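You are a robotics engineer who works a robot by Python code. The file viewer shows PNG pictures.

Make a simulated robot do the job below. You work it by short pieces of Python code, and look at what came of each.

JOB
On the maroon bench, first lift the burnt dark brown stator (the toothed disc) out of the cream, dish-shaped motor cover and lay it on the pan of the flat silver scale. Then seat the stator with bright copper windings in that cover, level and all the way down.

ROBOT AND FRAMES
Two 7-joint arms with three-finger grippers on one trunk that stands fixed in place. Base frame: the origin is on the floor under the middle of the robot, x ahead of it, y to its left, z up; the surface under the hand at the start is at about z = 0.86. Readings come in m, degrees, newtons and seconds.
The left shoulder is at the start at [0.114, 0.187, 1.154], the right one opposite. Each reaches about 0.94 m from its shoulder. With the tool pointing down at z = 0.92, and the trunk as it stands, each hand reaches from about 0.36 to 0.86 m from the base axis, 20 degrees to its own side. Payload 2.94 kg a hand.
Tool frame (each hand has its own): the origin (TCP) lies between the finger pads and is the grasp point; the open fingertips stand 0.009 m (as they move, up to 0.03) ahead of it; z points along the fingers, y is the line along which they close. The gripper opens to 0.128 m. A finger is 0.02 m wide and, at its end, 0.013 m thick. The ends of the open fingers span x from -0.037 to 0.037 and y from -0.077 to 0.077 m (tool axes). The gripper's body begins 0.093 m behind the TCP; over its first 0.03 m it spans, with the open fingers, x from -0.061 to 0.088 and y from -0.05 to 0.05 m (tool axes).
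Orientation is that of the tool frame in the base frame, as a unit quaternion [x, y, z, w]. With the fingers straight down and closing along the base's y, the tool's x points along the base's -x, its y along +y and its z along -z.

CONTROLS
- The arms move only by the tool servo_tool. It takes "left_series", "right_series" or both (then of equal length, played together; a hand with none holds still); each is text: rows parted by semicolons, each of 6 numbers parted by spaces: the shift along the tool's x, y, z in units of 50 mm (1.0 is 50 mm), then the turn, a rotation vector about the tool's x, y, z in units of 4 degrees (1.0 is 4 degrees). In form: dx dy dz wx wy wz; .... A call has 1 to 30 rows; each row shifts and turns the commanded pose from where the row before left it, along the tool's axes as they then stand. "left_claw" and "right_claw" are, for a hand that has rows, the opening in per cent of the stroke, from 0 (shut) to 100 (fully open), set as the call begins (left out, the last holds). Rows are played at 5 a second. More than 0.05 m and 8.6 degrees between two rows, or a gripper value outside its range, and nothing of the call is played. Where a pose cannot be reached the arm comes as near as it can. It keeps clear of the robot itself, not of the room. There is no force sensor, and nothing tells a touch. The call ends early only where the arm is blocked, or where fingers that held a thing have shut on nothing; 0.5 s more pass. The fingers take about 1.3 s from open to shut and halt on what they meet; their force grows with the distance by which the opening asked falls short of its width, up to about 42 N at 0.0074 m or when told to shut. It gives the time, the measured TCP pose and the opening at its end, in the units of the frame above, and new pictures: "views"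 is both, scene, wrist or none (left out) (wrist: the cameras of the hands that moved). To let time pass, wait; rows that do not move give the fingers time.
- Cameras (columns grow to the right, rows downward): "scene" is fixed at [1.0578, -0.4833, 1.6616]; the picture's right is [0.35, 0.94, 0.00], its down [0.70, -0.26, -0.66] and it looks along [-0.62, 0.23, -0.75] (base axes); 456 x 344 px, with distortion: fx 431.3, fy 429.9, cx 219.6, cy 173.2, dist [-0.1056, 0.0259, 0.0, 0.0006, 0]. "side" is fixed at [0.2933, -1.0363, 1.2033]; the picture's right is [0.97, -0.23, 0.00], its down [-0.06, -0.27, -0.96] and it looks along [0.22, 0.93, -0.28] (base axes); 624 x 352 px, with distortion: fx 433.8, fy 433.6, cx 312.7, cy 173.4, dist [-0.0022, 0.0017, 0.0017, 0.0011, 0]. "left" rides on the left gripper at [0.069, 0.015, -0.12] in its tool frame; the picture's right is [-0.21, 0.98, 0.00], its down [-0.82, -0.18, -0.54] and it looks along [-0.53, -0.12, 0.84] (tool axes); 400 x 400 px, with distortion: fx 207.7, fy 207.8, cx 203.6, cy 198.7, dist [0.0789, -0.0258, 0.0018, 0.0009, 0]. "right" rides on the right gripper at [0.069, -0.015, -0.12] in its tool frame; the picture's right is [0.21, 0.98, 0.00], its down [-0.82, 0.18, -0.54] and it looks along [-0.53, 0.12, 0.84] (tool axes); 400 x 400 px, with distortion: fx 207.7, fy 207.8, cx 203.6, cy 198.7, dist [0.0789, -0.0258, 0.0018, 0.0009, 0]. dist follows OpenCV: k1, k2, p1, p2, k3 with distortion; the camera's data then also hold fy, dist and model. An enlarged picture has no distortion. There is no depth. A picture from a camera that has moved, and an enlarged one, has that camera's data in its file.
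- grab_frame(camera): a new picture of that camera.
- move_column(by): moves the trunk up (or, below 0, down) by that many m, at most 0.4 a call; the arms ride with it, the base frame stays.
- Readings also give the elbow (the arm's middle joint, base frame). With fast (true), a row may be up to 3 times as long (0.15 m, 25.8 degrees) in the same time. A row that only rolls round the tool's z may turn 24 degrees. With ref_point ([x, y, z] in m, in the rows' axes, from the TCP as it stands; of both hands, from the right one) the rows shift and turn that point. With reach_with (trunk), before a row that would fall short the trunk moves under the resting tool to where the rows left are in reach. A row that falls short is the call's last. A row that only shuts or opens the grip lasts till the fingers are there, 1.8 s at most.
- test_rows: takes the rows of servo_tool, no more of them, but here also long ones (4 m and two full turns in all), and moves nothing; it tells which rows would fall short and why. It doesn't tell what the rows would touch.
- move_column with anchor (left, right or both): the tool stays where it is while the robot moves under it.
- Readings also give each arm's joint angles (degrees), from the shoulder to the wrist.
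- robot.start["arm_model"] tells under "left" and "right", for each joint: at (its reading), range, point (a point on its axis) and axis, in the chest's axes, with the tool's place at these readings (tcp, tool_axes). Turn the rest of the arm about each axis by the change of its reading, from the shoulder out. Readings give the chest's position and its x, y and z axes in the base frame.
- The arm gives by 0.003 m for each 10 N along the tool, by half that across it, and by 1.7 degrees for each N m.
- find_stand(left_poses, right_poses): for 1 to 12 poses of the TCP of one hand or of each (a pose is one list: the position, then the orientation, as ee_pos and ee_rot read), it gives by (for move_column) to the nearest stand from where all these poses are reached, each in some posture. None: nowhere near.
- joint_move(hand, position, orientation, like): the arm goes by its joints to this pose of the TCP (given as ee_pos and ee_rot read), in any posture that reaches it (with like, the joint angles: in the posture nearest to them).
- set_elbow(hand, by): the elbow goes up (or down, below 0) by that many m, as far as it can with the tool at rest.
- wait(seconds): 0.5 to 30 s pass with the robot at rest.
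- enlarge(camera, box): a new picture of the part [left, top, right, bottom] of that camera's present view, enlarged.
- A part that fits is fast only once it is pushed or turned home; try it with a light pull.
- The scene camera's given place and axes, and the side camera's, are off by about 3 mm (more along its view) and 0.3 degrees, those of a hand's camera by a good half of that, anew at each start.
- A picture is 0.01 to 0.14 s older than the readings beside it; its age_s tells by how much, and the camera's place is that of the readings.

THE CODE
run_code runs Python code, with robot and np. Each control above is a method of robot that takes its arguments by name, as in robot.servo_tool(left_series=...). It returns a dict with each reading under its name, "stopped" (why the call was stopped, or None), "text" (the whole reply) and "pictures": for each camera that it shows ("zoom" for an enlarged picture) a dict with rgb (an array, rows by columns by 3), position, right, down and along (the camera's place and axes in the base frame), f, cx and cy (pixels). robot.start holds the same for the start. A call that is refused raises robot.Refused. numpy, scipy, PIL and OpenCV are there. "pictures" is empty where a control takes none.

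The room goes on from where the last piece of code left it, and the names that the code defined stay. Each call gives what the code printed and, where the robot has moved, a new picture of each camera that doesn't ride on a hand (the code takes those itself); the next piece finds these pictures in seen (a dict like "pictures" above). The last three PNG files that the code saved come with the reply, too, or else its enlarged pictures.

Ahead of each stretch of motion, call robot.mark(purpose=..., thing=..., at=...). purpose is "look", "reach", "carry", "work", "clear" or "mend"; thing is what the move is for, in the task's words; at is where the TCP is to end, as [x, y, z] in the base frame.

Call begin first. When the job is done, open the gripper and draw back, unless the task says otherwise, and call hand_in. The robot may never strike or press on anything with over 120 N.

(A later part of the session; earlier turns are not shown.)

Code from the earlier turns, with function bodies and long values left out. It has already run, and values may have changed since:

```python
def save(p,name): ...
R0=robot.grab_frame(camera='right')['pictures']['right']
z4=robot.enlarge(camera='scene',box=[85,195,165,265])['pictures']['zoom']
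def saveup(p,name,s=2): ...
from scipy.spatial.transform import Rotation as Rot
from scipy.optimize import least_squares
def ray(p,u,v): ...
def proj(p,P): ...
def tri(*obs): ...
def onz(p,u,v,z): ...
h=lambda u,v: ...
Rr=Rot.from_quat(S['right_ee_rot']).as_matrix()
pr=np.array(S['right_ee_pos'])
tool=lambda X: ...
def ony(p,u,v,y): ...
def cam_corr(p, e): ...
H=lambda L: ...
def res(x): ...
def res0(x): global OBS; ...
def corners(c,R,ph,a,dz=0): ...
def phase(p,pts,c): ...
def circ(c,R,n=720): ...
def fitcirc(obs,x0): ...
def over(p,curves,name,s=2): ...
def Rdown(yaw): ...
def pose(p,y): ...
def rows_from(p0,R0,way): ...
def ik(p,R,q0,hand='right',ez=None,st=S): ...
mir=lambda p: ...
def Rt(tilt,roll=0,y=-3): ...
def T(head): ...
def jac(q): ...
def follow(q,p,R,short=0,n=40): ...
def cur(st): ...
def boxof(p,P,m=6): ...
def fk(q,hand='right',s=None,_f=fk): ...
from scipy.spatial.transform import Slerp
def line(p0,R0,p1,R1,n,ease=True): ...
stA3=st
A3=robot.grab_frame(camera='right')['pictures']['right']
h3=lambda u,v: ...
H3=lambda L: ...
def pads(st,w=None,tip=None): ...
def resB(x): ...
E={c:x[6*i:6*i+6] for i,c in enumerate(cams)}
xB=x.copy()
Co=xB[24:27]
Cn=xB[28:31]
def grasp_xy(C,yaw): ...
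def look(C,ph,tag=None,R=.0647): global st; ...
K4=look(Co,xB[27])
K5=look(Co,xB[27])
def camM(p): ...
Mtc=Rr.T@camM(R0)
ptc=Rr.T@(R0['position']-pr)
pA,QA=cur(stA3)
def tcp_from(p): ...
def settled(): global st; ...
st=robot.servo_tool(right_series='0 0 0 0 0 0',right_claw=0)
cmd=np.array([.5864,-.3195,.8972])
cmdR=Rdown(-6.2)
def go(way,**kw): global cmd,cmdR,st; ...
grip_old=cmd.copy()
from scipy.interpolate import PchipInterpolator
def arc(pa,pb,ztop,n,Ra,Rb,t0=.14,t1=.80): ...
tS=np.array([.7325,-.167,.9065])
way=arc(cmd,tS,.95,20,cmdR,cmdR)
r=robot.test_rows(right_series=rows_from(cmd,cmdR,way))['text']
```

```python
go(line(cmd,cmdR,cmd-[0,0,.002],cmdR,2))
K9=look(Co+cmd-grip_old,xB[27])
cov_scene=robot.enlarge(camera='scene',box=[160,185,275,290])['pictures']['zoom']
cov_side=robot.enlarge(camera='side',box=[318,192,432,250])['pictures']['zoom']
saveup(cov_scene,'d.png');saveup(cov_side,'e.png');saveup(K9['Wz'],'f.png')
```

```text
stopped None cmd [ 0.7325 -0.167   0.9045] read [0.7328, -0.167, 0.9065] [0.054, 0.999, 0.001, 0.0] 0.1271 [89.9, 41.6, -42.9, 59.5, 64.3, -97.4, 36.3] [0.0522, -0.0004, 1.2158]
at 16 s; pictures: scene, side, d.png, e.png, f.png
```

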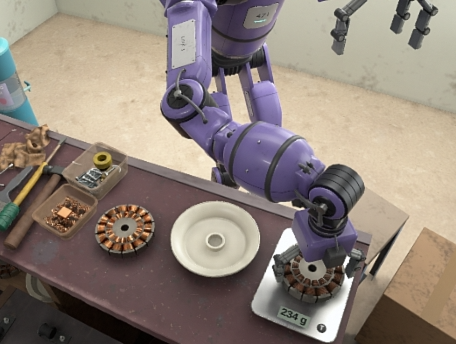

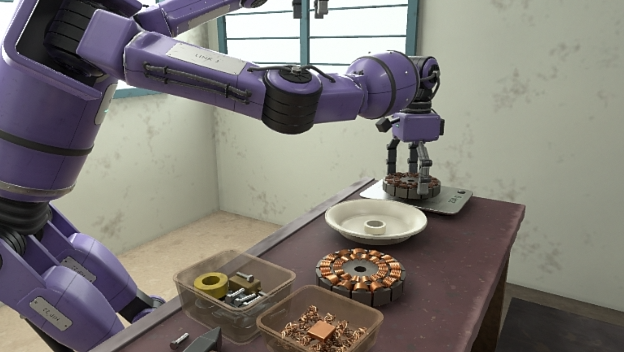

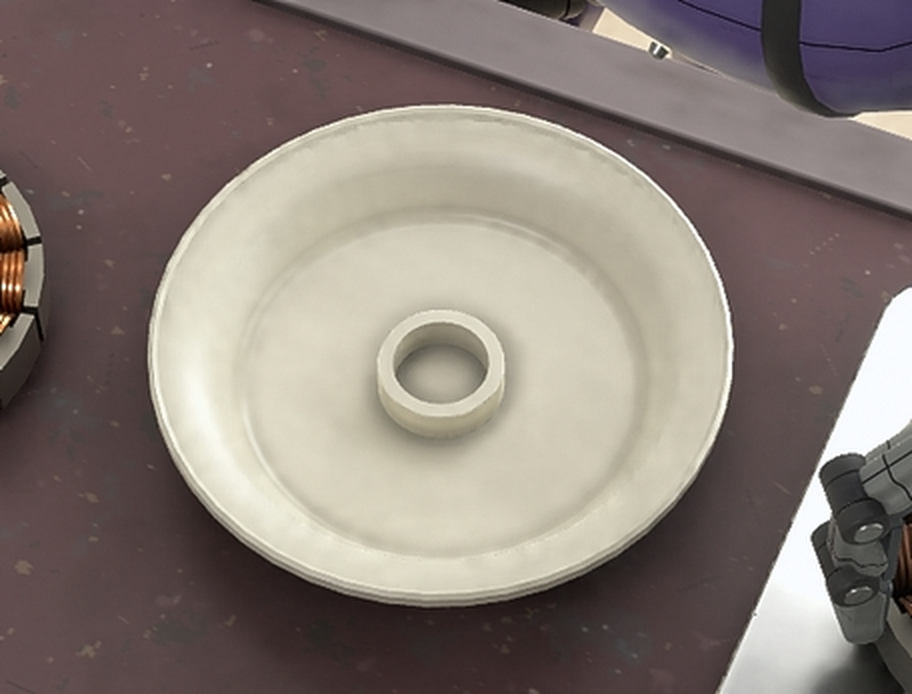

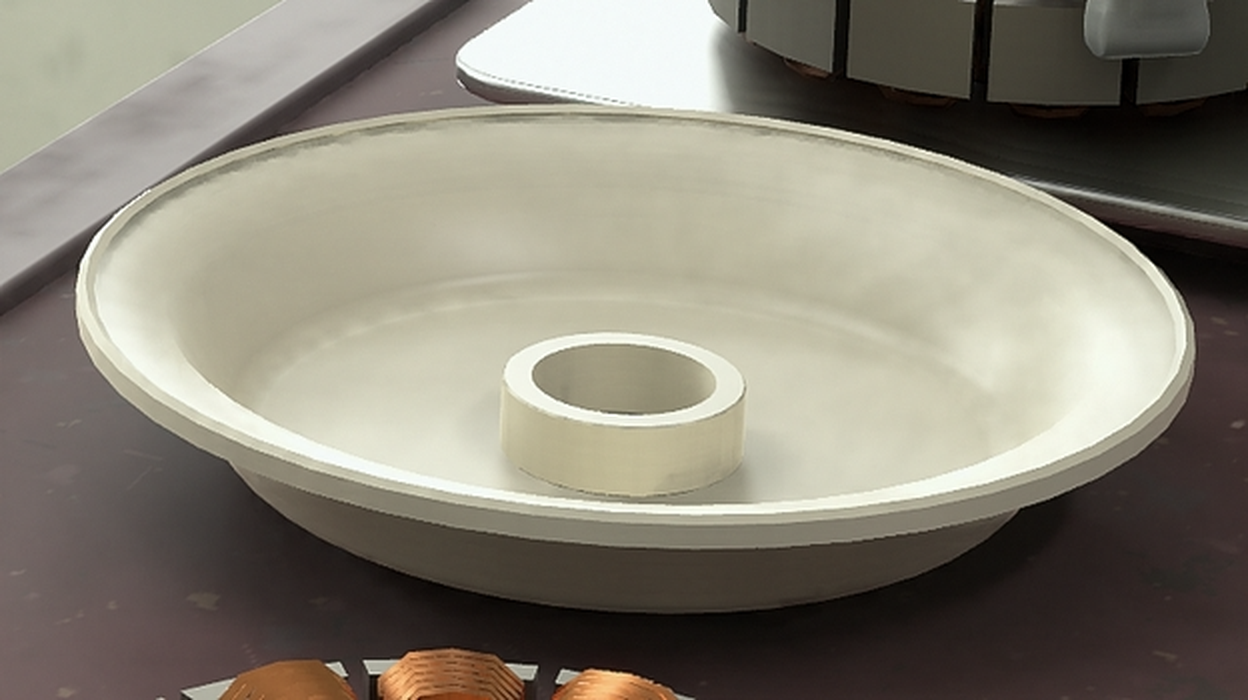

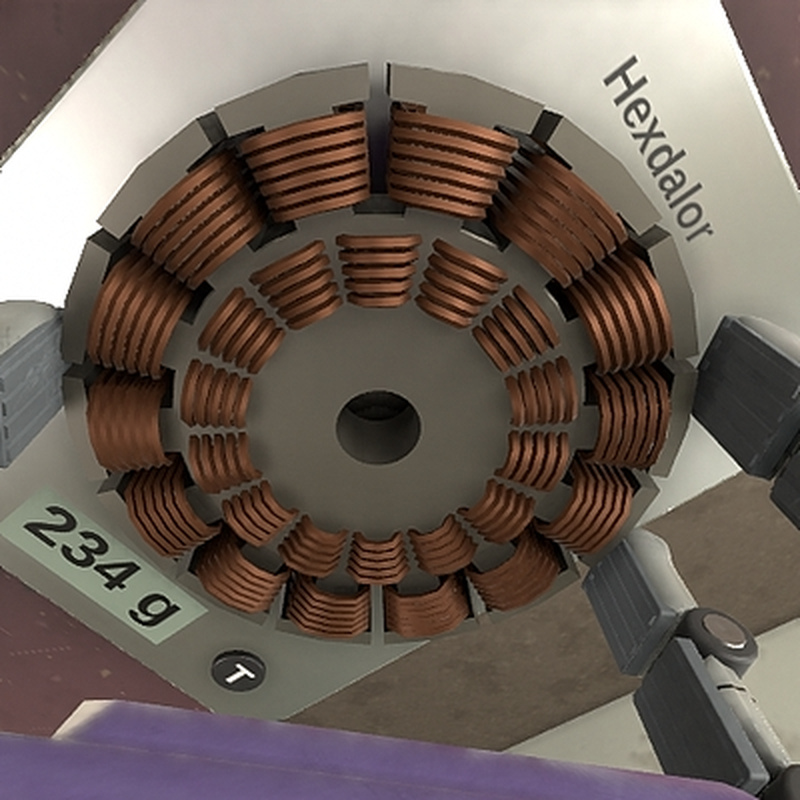

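```python
robot.mark(purpose='clear',thing='burnt dark brown stator',at=[0.7325,-0.167,0.925])
go([(cmd,cmdR)],right_claw=100)
W=robot.enlarge(camera='right',box=[85,45,345,305])['pictures']['zoom'];saveup(W,'a.png')
if st['right_gripper_width']>.1279:
    go([(cmd+[0,0,z],cmdR) for z in (.002,.006,.012,.02)])
    W=robot.enlarge(camera='right',box=[85,45,345,305])['pictures']['zoom'];saveup(W,'b.png')
```

```text
stopped None cmd [ 0.7325 -0.167   0.9045] read [0.7329, -0.1668, 0.906] [0.054, 0.999, 0.001, 0.0] 0.128 [89.9, 41.4, -43.0, 59.1, 64.2, -97.2, 36.1] [0.0503, -0.0002, 1.2153]
stopped None cmd [ 0.7325 -0.167   0.9245] read [0.7341, -0.1681, 0.9242] [0.054, 0.999, 0.002, 0.0] 0.128 [91.1, 42.0, -42.3, 59.7, 64.7, -99.1, 36.3] [0.0502, -0.0002, 1.2153]
at 19 s; pictures: scene, side, a.png, b.png
```

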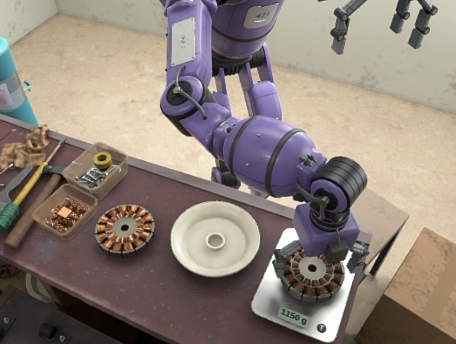

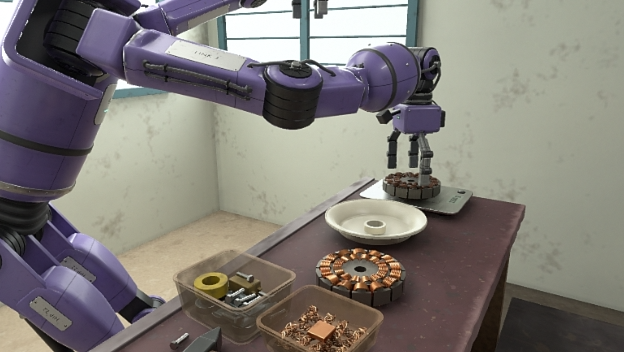

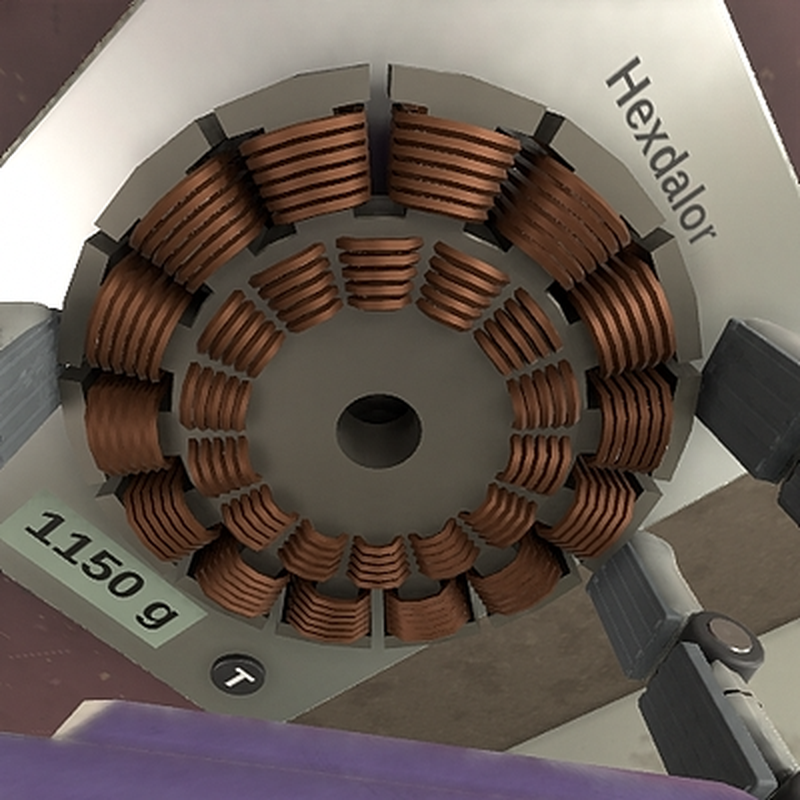

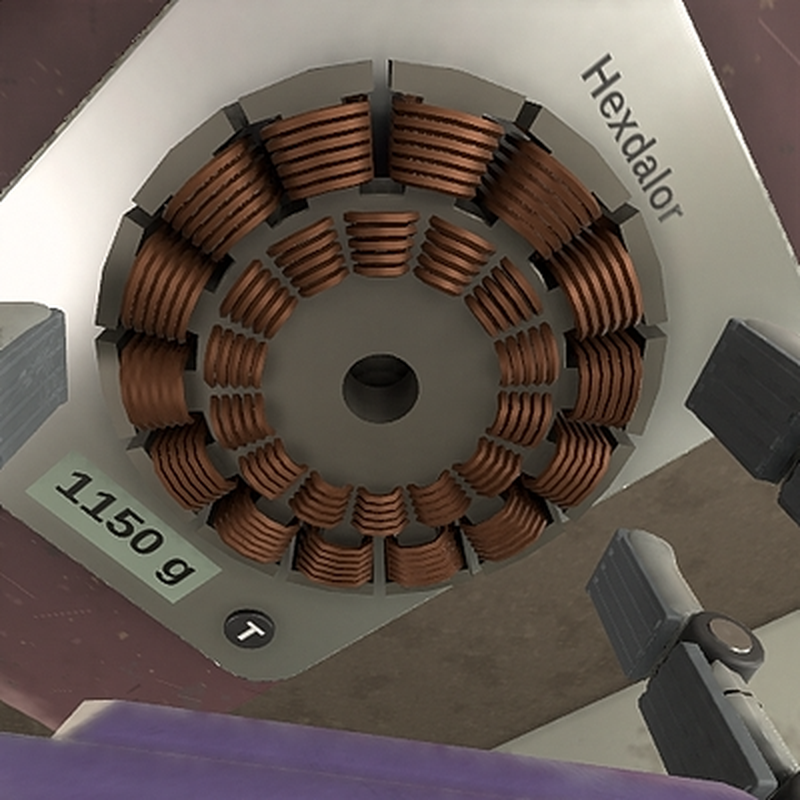

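```python
cR0=cam_corr(R0,E['right']);cz4=cam_corr(z4,E['scene'])
print(tri((cR0,*h(386,185)),(cz4,*h(188,60))))
for uv in [(386,190),(372,210),(320,242),(265,268),(400,162),(500,105)]: print(onz(cR0,*h(*uv),.91))
YN=-5.1
tN=grasp_xy(Cn,YN)+[0,0,.0115]
print(tN, tN+Rdown(YN).apply([[.014,-.088,0],[-.014,-.088,0]]))
way=arc(cmd,tN,.95,20,cmdR,Rdown(YN),t0=.02,t1=.82)
print(np.array([w[0] for w in way]))
print(robot.test_rows(right_series=rows_from(cmd,cmdR,way+[(tN-[0,0,.012],Rdown(YN)),(tN+[0,0,.05],Rdown(YN)),(grip_old+[0,0,.05],Rdown(YN)),(grip_old-[0,0,.005],Rdown(YN))]))['text'])
```

```text
(array([ 0.40408, -0.53925,  0.89172]), [0.0005, 0.0005])
[ 0.40471 -0.53889  0.91   ]
[ 0.41763 -0.54555  0.91   ]
[ 0.44411 -0.576    0.91   ]
[ 0.46934 -0.61088  0.91   ]
[ 0.38844 -0.53338  0.91   ]
[ 0.35048 -0.48416  0.91   ]
[ 0.49438 -0.49596  0.89739] [[ 0.47262 -0.58237  0.89739]
 [ 0.50051 -0.58486  0.89739]]
[[ 0.73152 -0.16835  0.93151]
 [ 0.72583 -0.17621  0.93819]
 [ 0.71568 -0.19024  0.94391]
 [ 0.70176 -0.20947  0.94804]
 [ 0.68477 -0.23294  0.94994]
 [ 0.66541 -0.25968  0.95   ]
 [ 0.64438 -0.28874  0.95   ]
 [ 0.62236 -0.31915  0.95   ]
 [ 0.60007 -0.34995  0.95   ]
 [ 0.5782  -0.38017  0.95   ]
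 [ 0.55744 -0.40884  0.95   ]
 [ 0.5385  -0.43501  0.95   ]
 [ 0.52207 -0.45771  0.94894]
 [ 0.50885 -0.47598  0.94329]
 [ 0.49953 -0.48885  0.93439]
 [ 0.49482 -0.49535  0.92411]
 [ 0.49438 -0.49596  0.91431]
 [ 0.49438 -0.49596  0.90686]
 [ 0.49438 -0.49596  0.9017 ]
 [ 0.49438 -0.49596  0.89739]]
every row is in reach
at 19 s; pictures: scene, side
```

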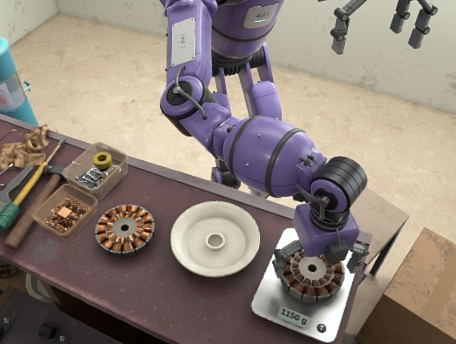

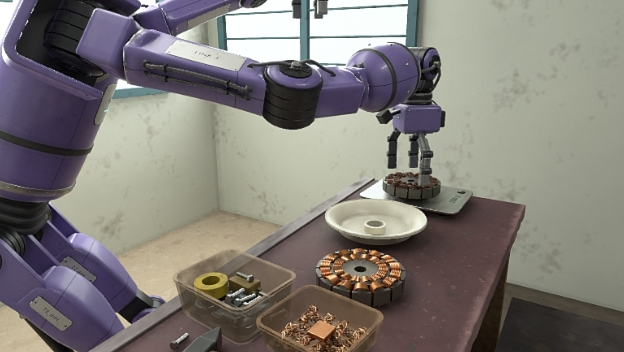

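```python
tN=grasp_xy(Cn,YN)+[0,0,.012]
way=arc(cmd,tN,.95,20,cmdR,Rdown(YN),t0=.02,t1=.82)
robot.mark(purpose='reach',thing='stator with bright copper windings',at=[float(v) for v in tN-[0,0,.0105]])
go(way,right_claw=100)
robot.grab_frame(camera='right')
K10=look(Cn,xB[31])
```

```text
stopped None cmd [ 0.49438 -0.49596  0.89789] read [0.4932, -0.494, 0.8993] [0.049, 0.999, 0.003, -0.001] 0.128 [33.0, 93.9, -17.3, 96.5, 91.0, -77.3, 21.0] [0.0505, -0.0003, 1.2149]
at 23 s; pictures: scene, side, a.png, b.png, c.png
```

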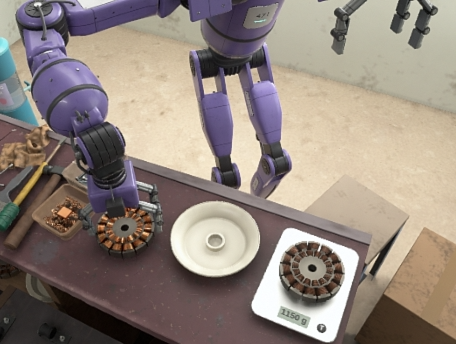

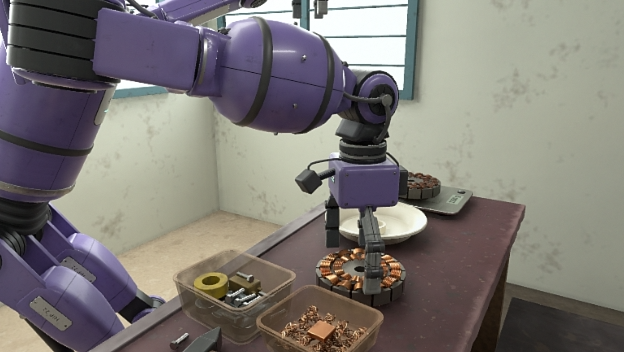

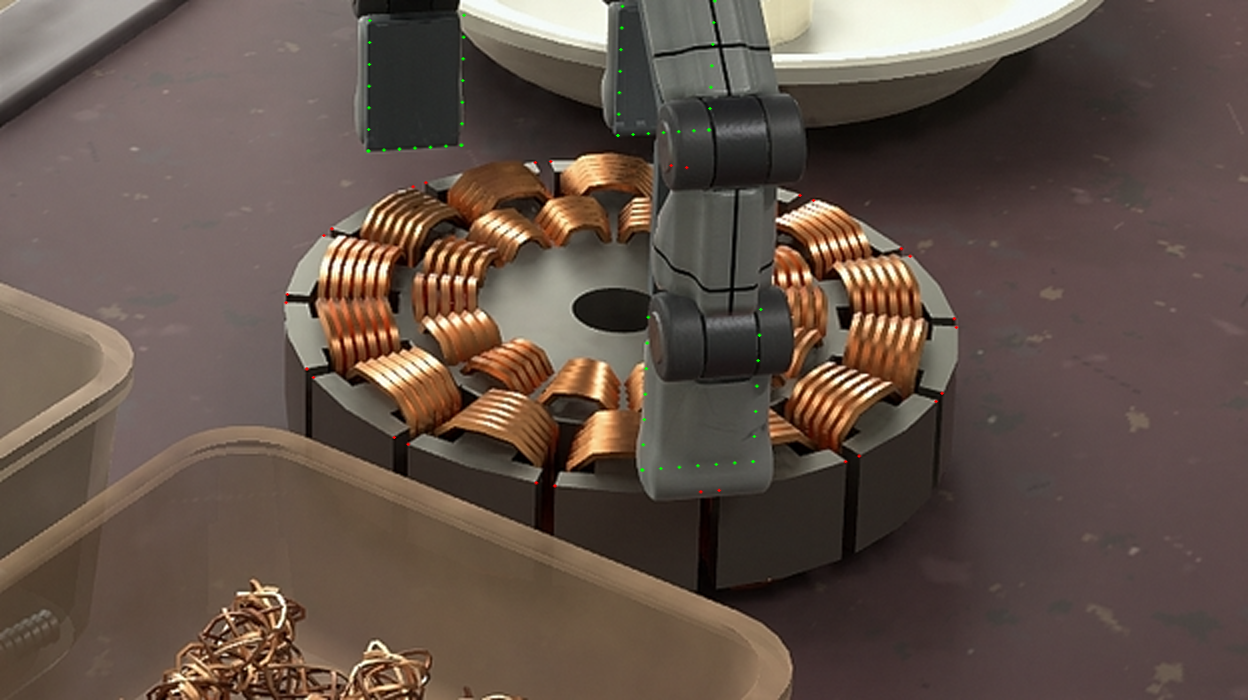

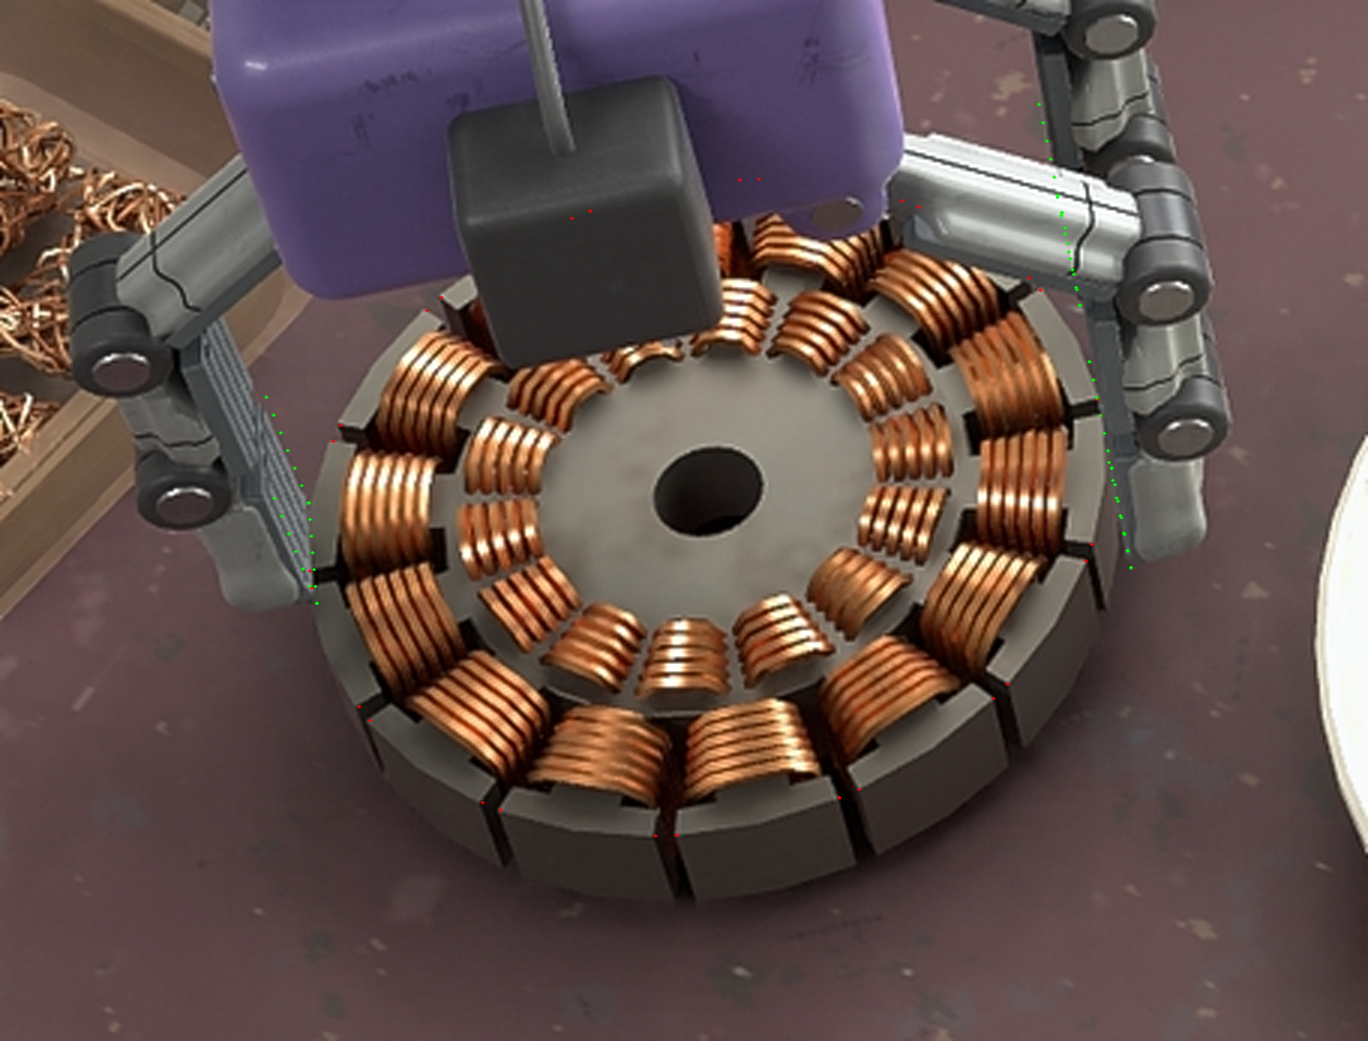

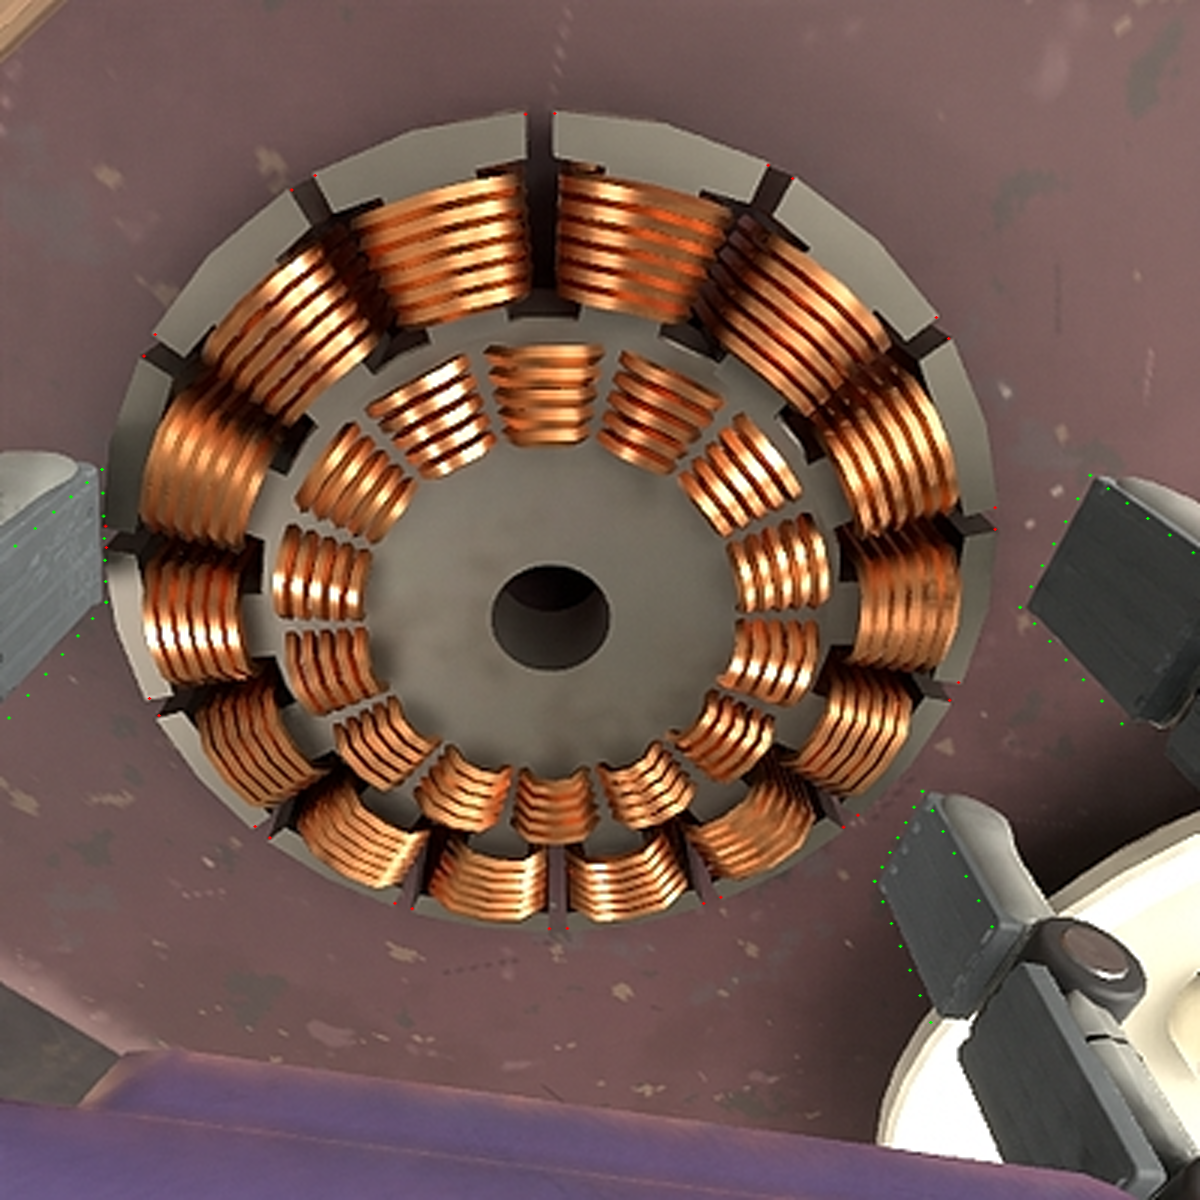

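```python
Wz=K10['Wz']
camT=dict(Wz);camT['position']=np.array([.069,-.0155,-.1205]);camT['right'],camT['down'],camT['along']=Mtc.T
camT=cam_corr(camT,E['right'])
def pnp(pts,hc):
    pts=H3(pts);hc=np.array(h3(*hc))
    base=corners([0,0,0],.0647,np.pi/2,xB[34])
    def r(x):
        m=proj(camT,x[:3]+Rot.from_rotvec(x[3:]).apply(base));o=[]
        for u in pts:
            d=m-u;o+=list(d[np.argmin((d**2).sum(1))])
        return np.r_[o,proj(camT,x[:3])[0]-hc]
    f=least_squares(r,np.r_[onz(camT,*hc,.008),0,0,0],x_scale=.001,loss='soft_l1')
    return f.x[:3],np.degrees(f.x[3:]),np.std(f.fun)
P4=pnp([(555,99),(584,99),(801,158),(829,173),(973,317),(986,340),(1021,518),(1021,540),(979,691),(970,710),(875,819),(858,834),(734,903),(716,910),(577,933),(557,933),(420,911),(404,904),(279,836),(166,713),(156,696),(118,542),(118,520),(160,345),(173,323),(315,176),(340,162)],(569,617))
P6=pnp([(552,94),(585,94),(816,157),(845,172),(996,328),(1008,352),(1046,535),(1045,560),(1000,716),(989,736),(739,937),(719,944),(577,967),(557,967),(414,944),(396,937),(265,868),(146,741),(135,721),(134,357),(147,331),(297,177),(322,161)],(568,641))
P10=pnp([(526,113),(555,112),(769,164),(795,178),(939,317),(951,338),(994,509),(995,530),(958,682),(949,701),(842,826),(719,897),(567,928),(548,928),(413,910),(271,839),(158,716),(149,699),(106,549),(106,527),(143,357),(154,334),(290,190),(315,174)],(551,617.5))
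print(P4,P6,P10,sep='\n')
```

```text
(array([0.00015, 0.00189, 0.01194]), array([0.06841, 0.36064, 0.25568]), np.float64(0.607238446423059))
(array([0.00065, 0.00146, 0.00364]), array([-0.1345 ,  0.04225,  0.26532]), np.float64(0.5344698751363155))
(array([-0.00146, -0.0004 ,  0.01412]), array([ 0.54358,  0.25613, -0.49817]), np.float64(0.29337979098344935))
at 23 s; pictures: none, as the robot has not moved
```

```python
def rel(d,w=(0,0,0),n=2):
    return line(cmd,cmdR,cmd+cmdR.apply(d),cmdR*Rot.from_rotvec(np.radians(w)),n)
go(rel([-.0019,-.0020,.003],[.45,.1,-.75],3))
robot.grab_frame(camera='right')
K11=look(Cn,xB[31])
```

```text
stopped None cmd [ 0.4961  -0.49812  0.89489] read [0.4964, -0.4964, 0.8952] [0.043, 0.999, -0.002, -0.002] 0.128 [34.2, 92.9, -18.1, 95.7, 89.7, -78.1, 20.0] [0.0504, -0.0002, 1.2149]
at 24 s; pictures: scene, side, a.png, b.png, c.png
```

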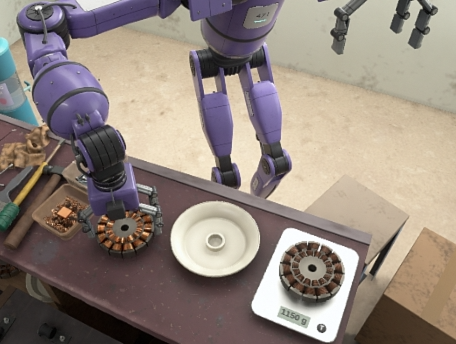

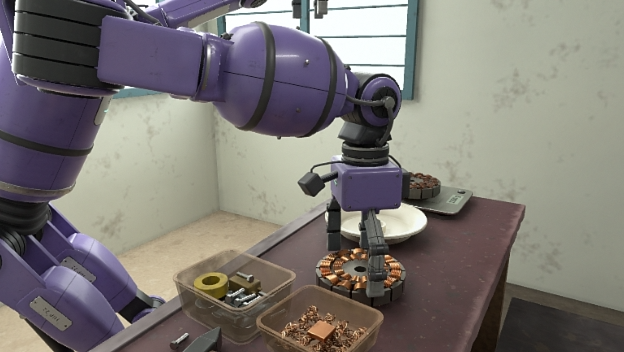

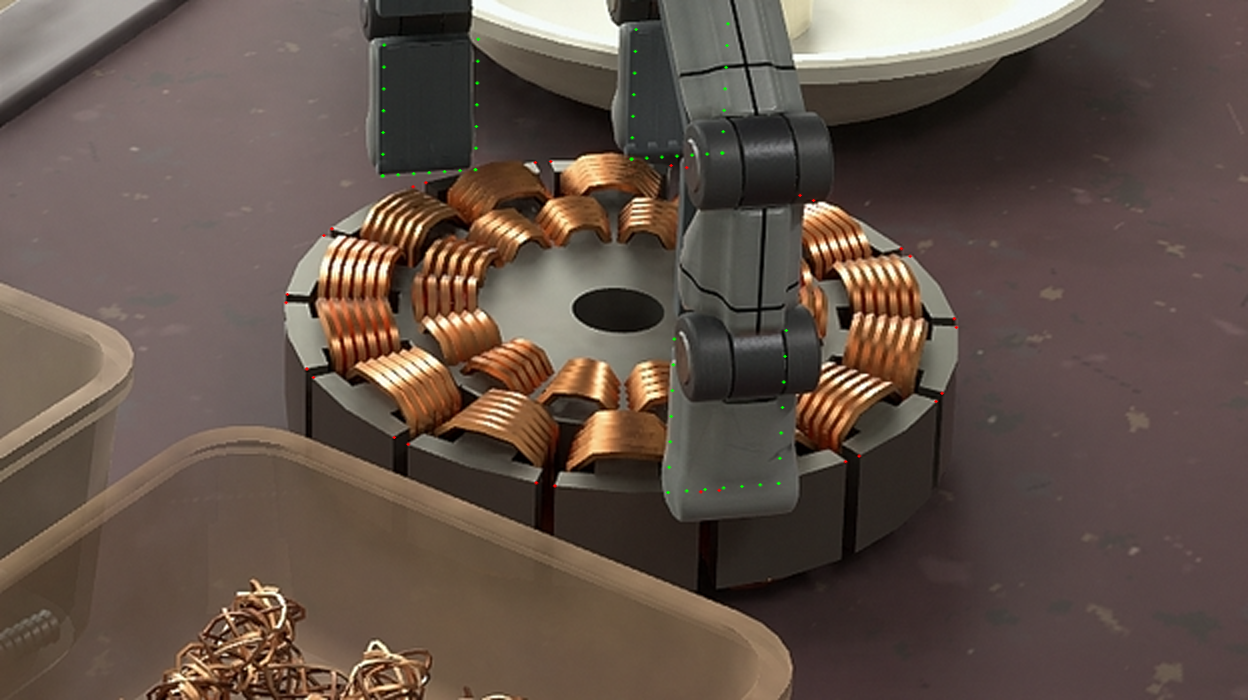

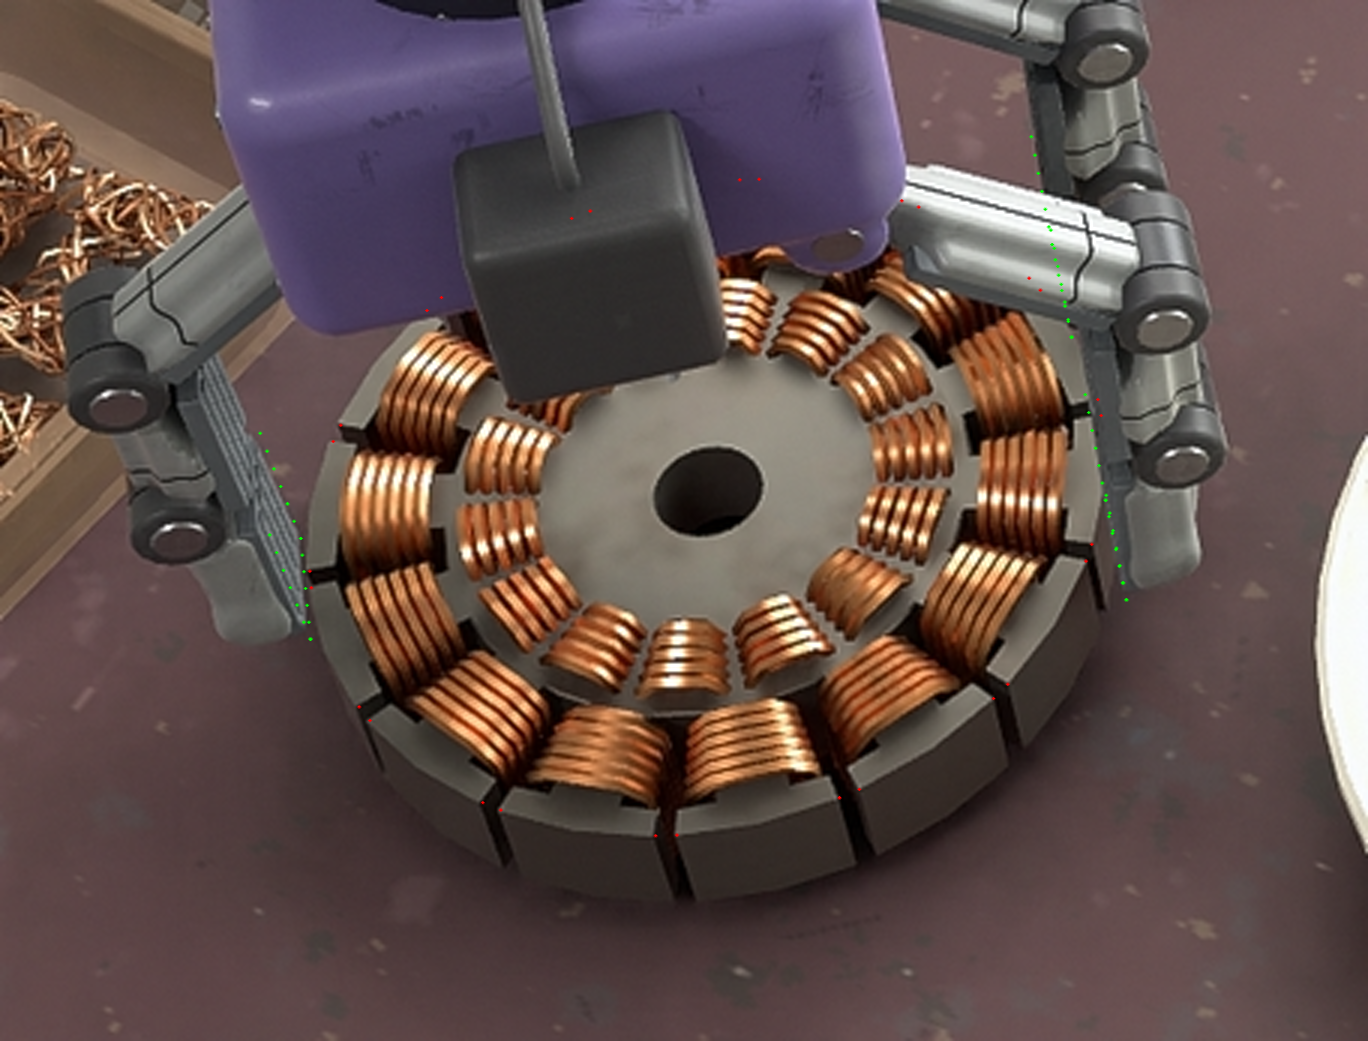

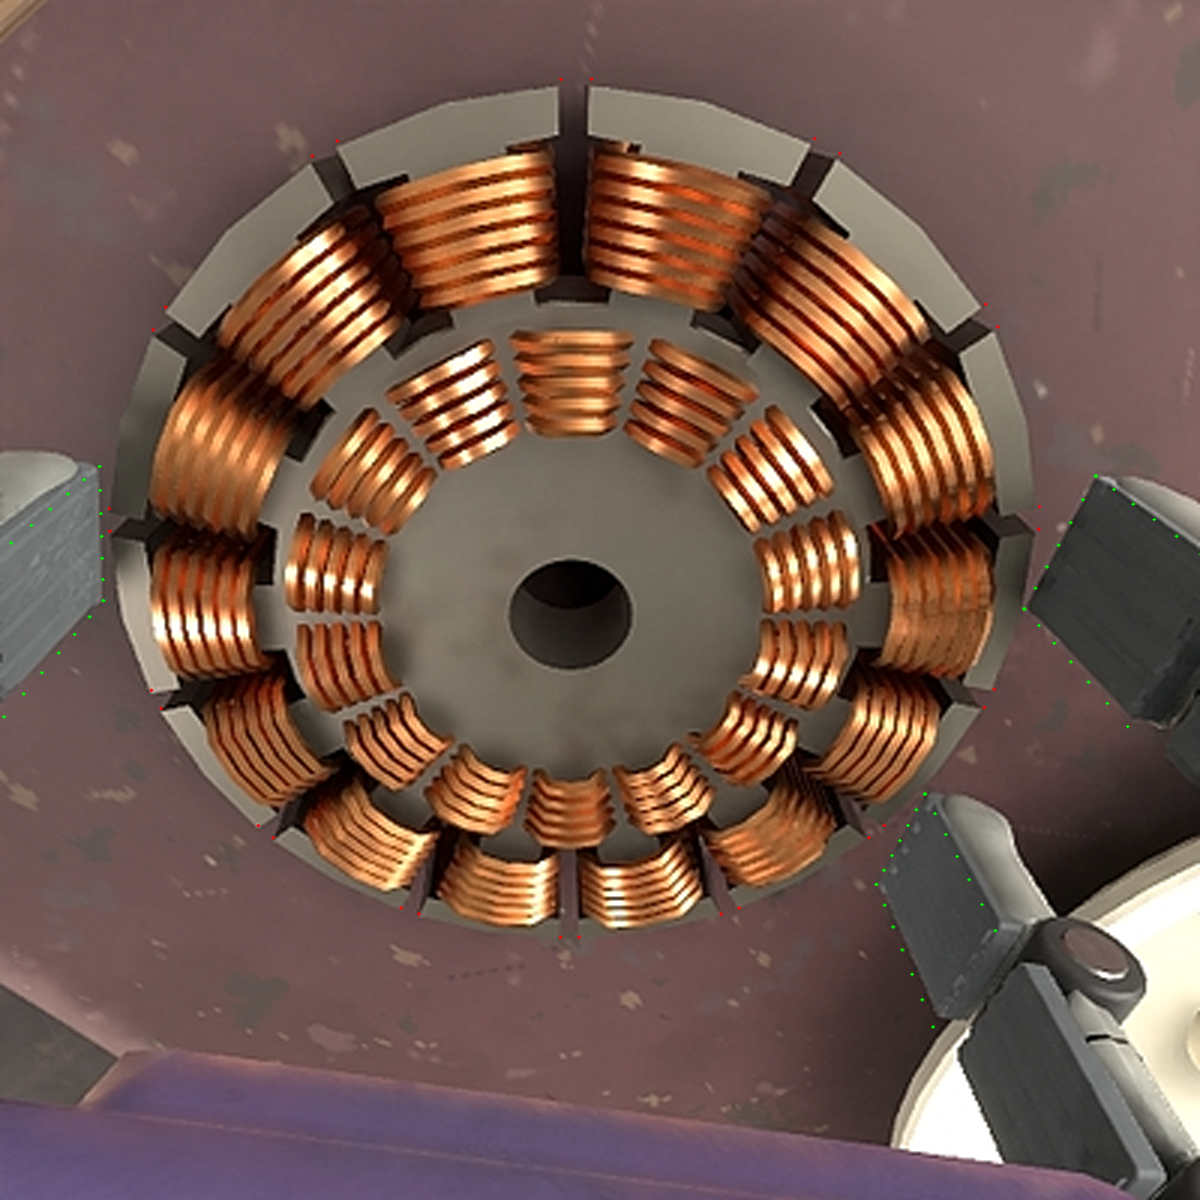

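```python
P11=pnp([(559,86),(590,86),(810,146),(838,160),(982,309),(995,331),(1031,511),(1030,534),(989,690),(980,710),(867,836),(578,935),(560,935),(419,912),(274,836),(161,708),(152,691),(112,533),(113,510),(156,333),(168,311),(311,162),(337,147)],(571,614.5))
print(P11)
```

```text
(array([0.00165, 0.00174, 0.01012]), array([-0.37422,  0.19474,  0.38007]), np.float64(0.3951098166391976))
at 24 s; pictures: none, as the robot has not moved
```

```python
Rn=cmdR*Rot.from_rotvec(np.radians([-.2,0,0]))
b=cmd+cmdR.apply([.0009,.0002,0])
go([(b-[0,0,z],Rn) for z in (.0003,.0015,.004,.0062)])
robot.grab_frame(camera='right')
K12=look(Cn,xB[31])
```

```text
stopped None cmd [ 0.49522 -0.49785  0.88869] read [0.4939, -0.4971, 0.889] [0.042, 0.999, 0.0, -0.002] 0.128 [33.8, 92.5, -18.3, 95.6, 89.4, -77.5, 19.9] [0.0505, -0.0001, 1.2149]
at 25 s; pictures: scene, side, a.png, b.png, c.png
```

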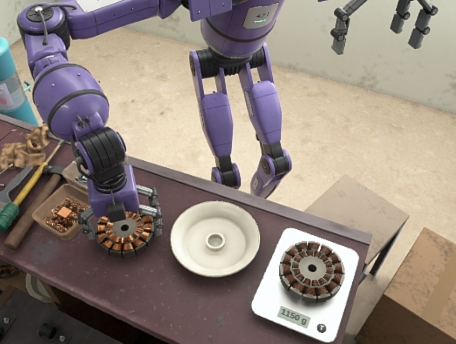

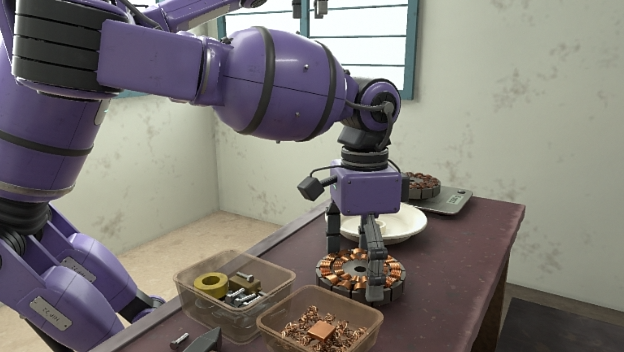

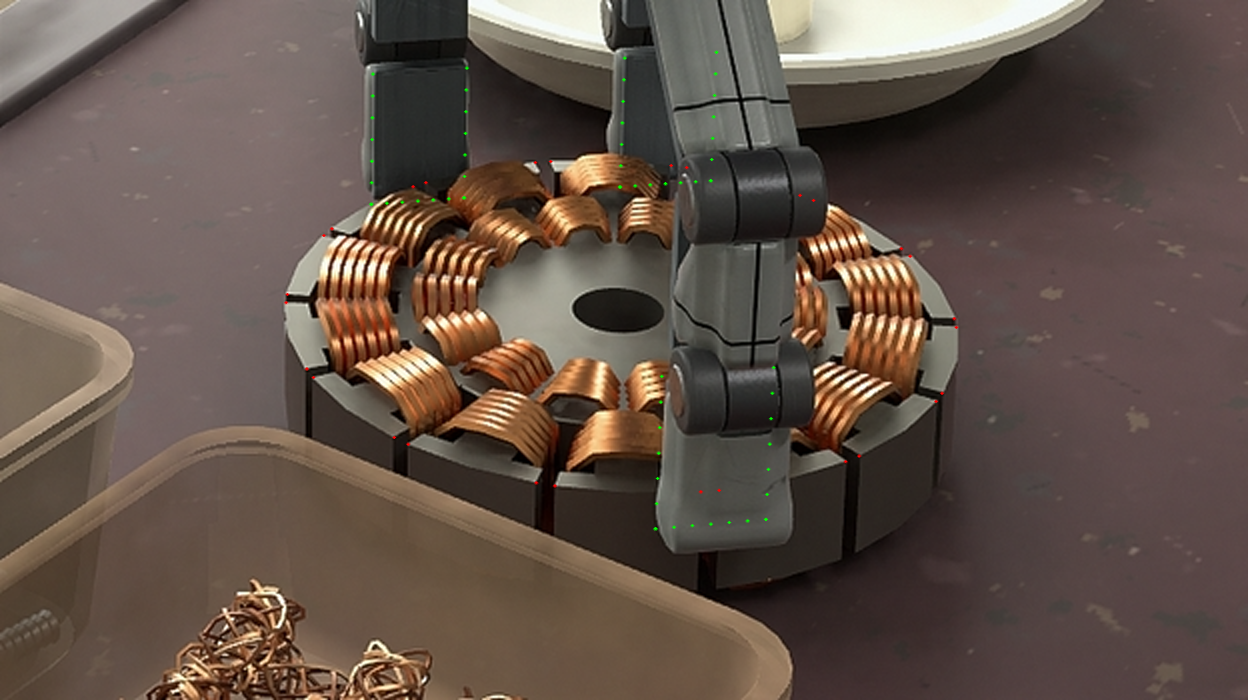

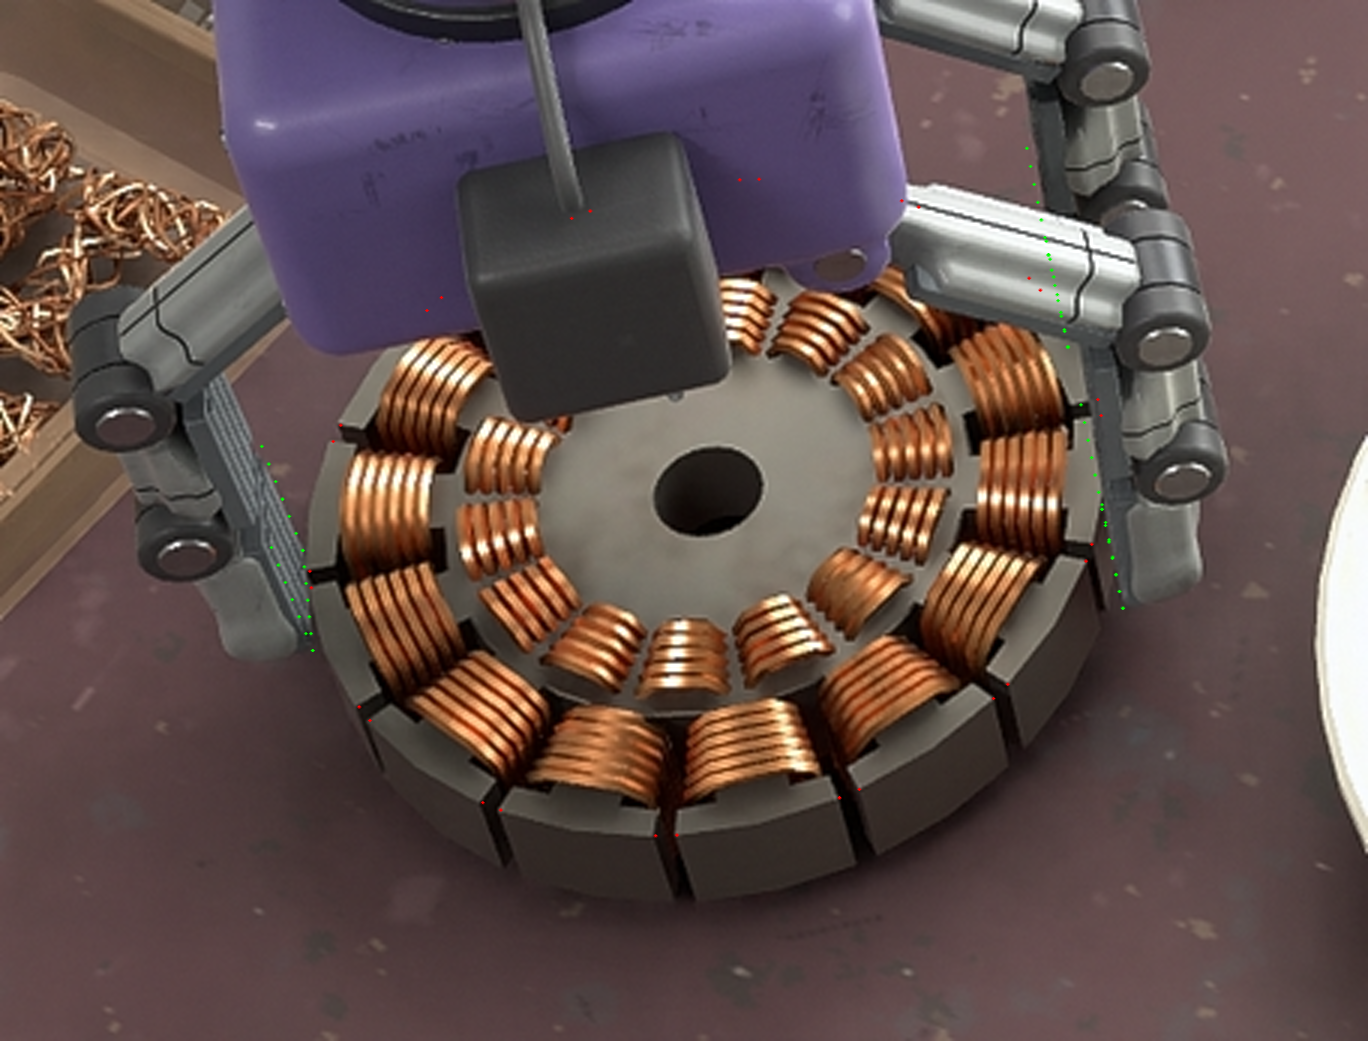

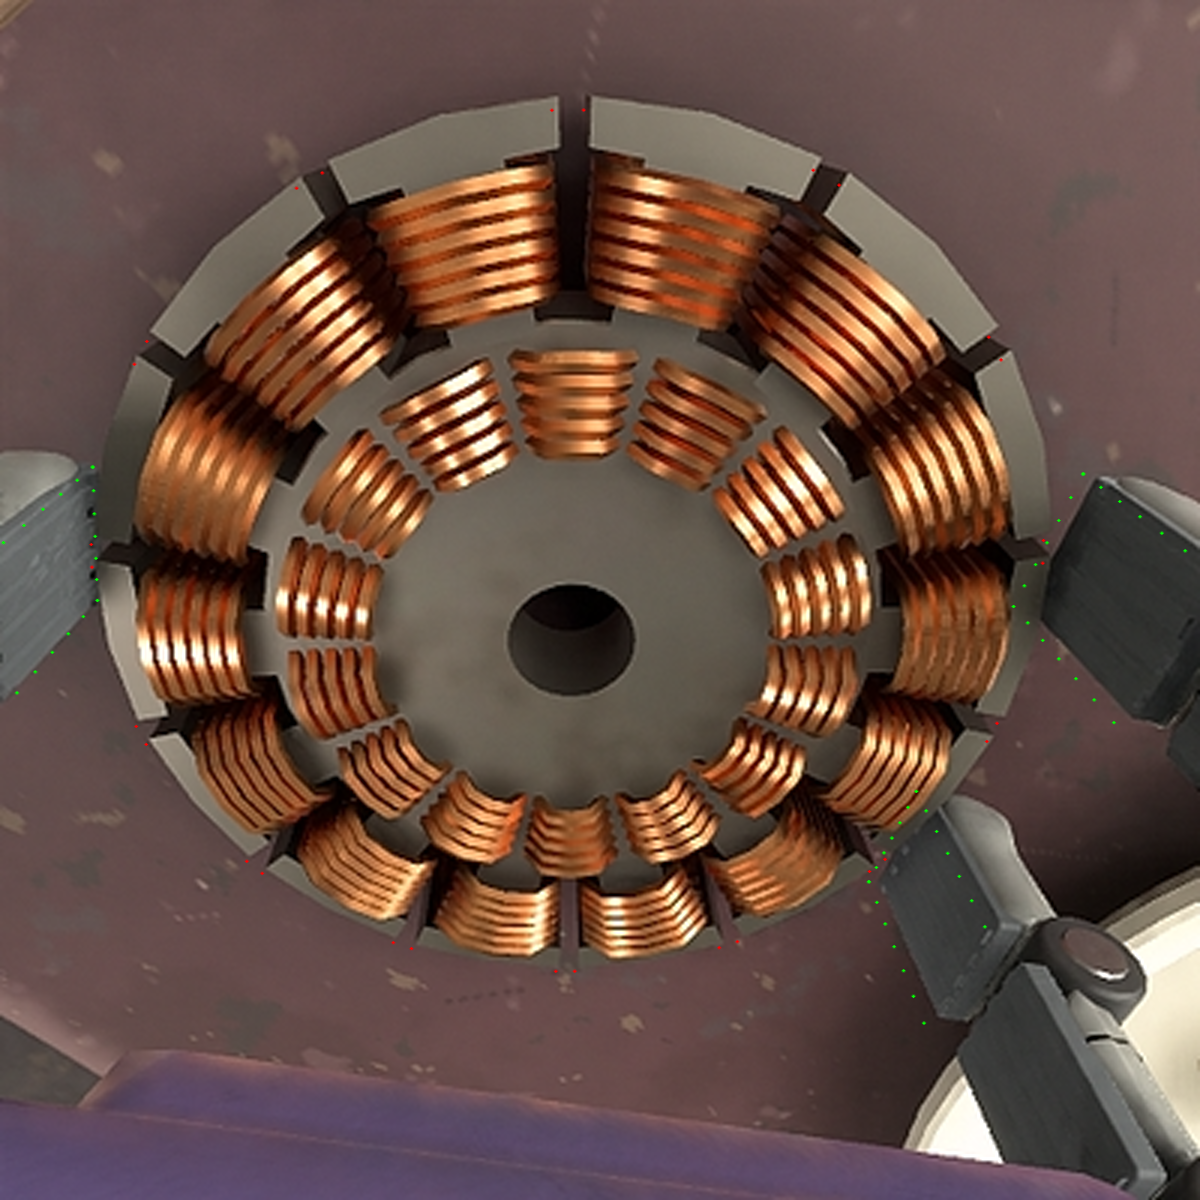

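```python
go([(cmd,cmdR)],right_claw=0)
grip_new=cmd.copy()
Wg=robot.enlarge(camera='right',box=[85,45,345,305])['pictures']['zoom']
if .124<st['right_gripper_width']<.1278:
    tC=cmd+(Co-Cn)+[0,.0005,.013]
    way=[(cmd+[0,0,z],cmdR) for z in (.002,.008,.017)]
    way+=arc(way[-1][0],tC,.947,19,cmdR,cmdR,t0=.10,t1=.78)
    r=robot.test_rows(right_series=rows_from(cmd,cmdR,way))['text'];print(r)
    if r.startswith('every'):
        robot.mark(purpose='carry',thing='stator with bright copper windings',at=[0.587,-0.320,0.898])
        go(way)
        robot.grab_frame(camera='right')
        K13=look(Co+[0,0,.013],xB[31])
```

```text
stopped None cmd [ 0.49522 -0.49785  0.88869] read [0.4939, -0.4971, 0.8887] [0.04, 0.999, 0.0, -0.002] 0.1264 [33.8, 92.5, -18.2, 95.5, 89.5, -77.5, 19.5] [0.0505, -0.0, 1.2149]
every row is in reach
stopped None cmd [ 0.58728 -0.32084  0.91162] read [0.5885, -0.3206, 0.912] [0.04, 0.999, 0.0, -0.003] 0.1264 [64.7, 69.7, -30.7, 96.1, 75.6, -97.5, 39.0] [0.0523, -0.0004, 1.2157]
at 32 s; pictures: scene, side, a.png, b.png, c.png
```

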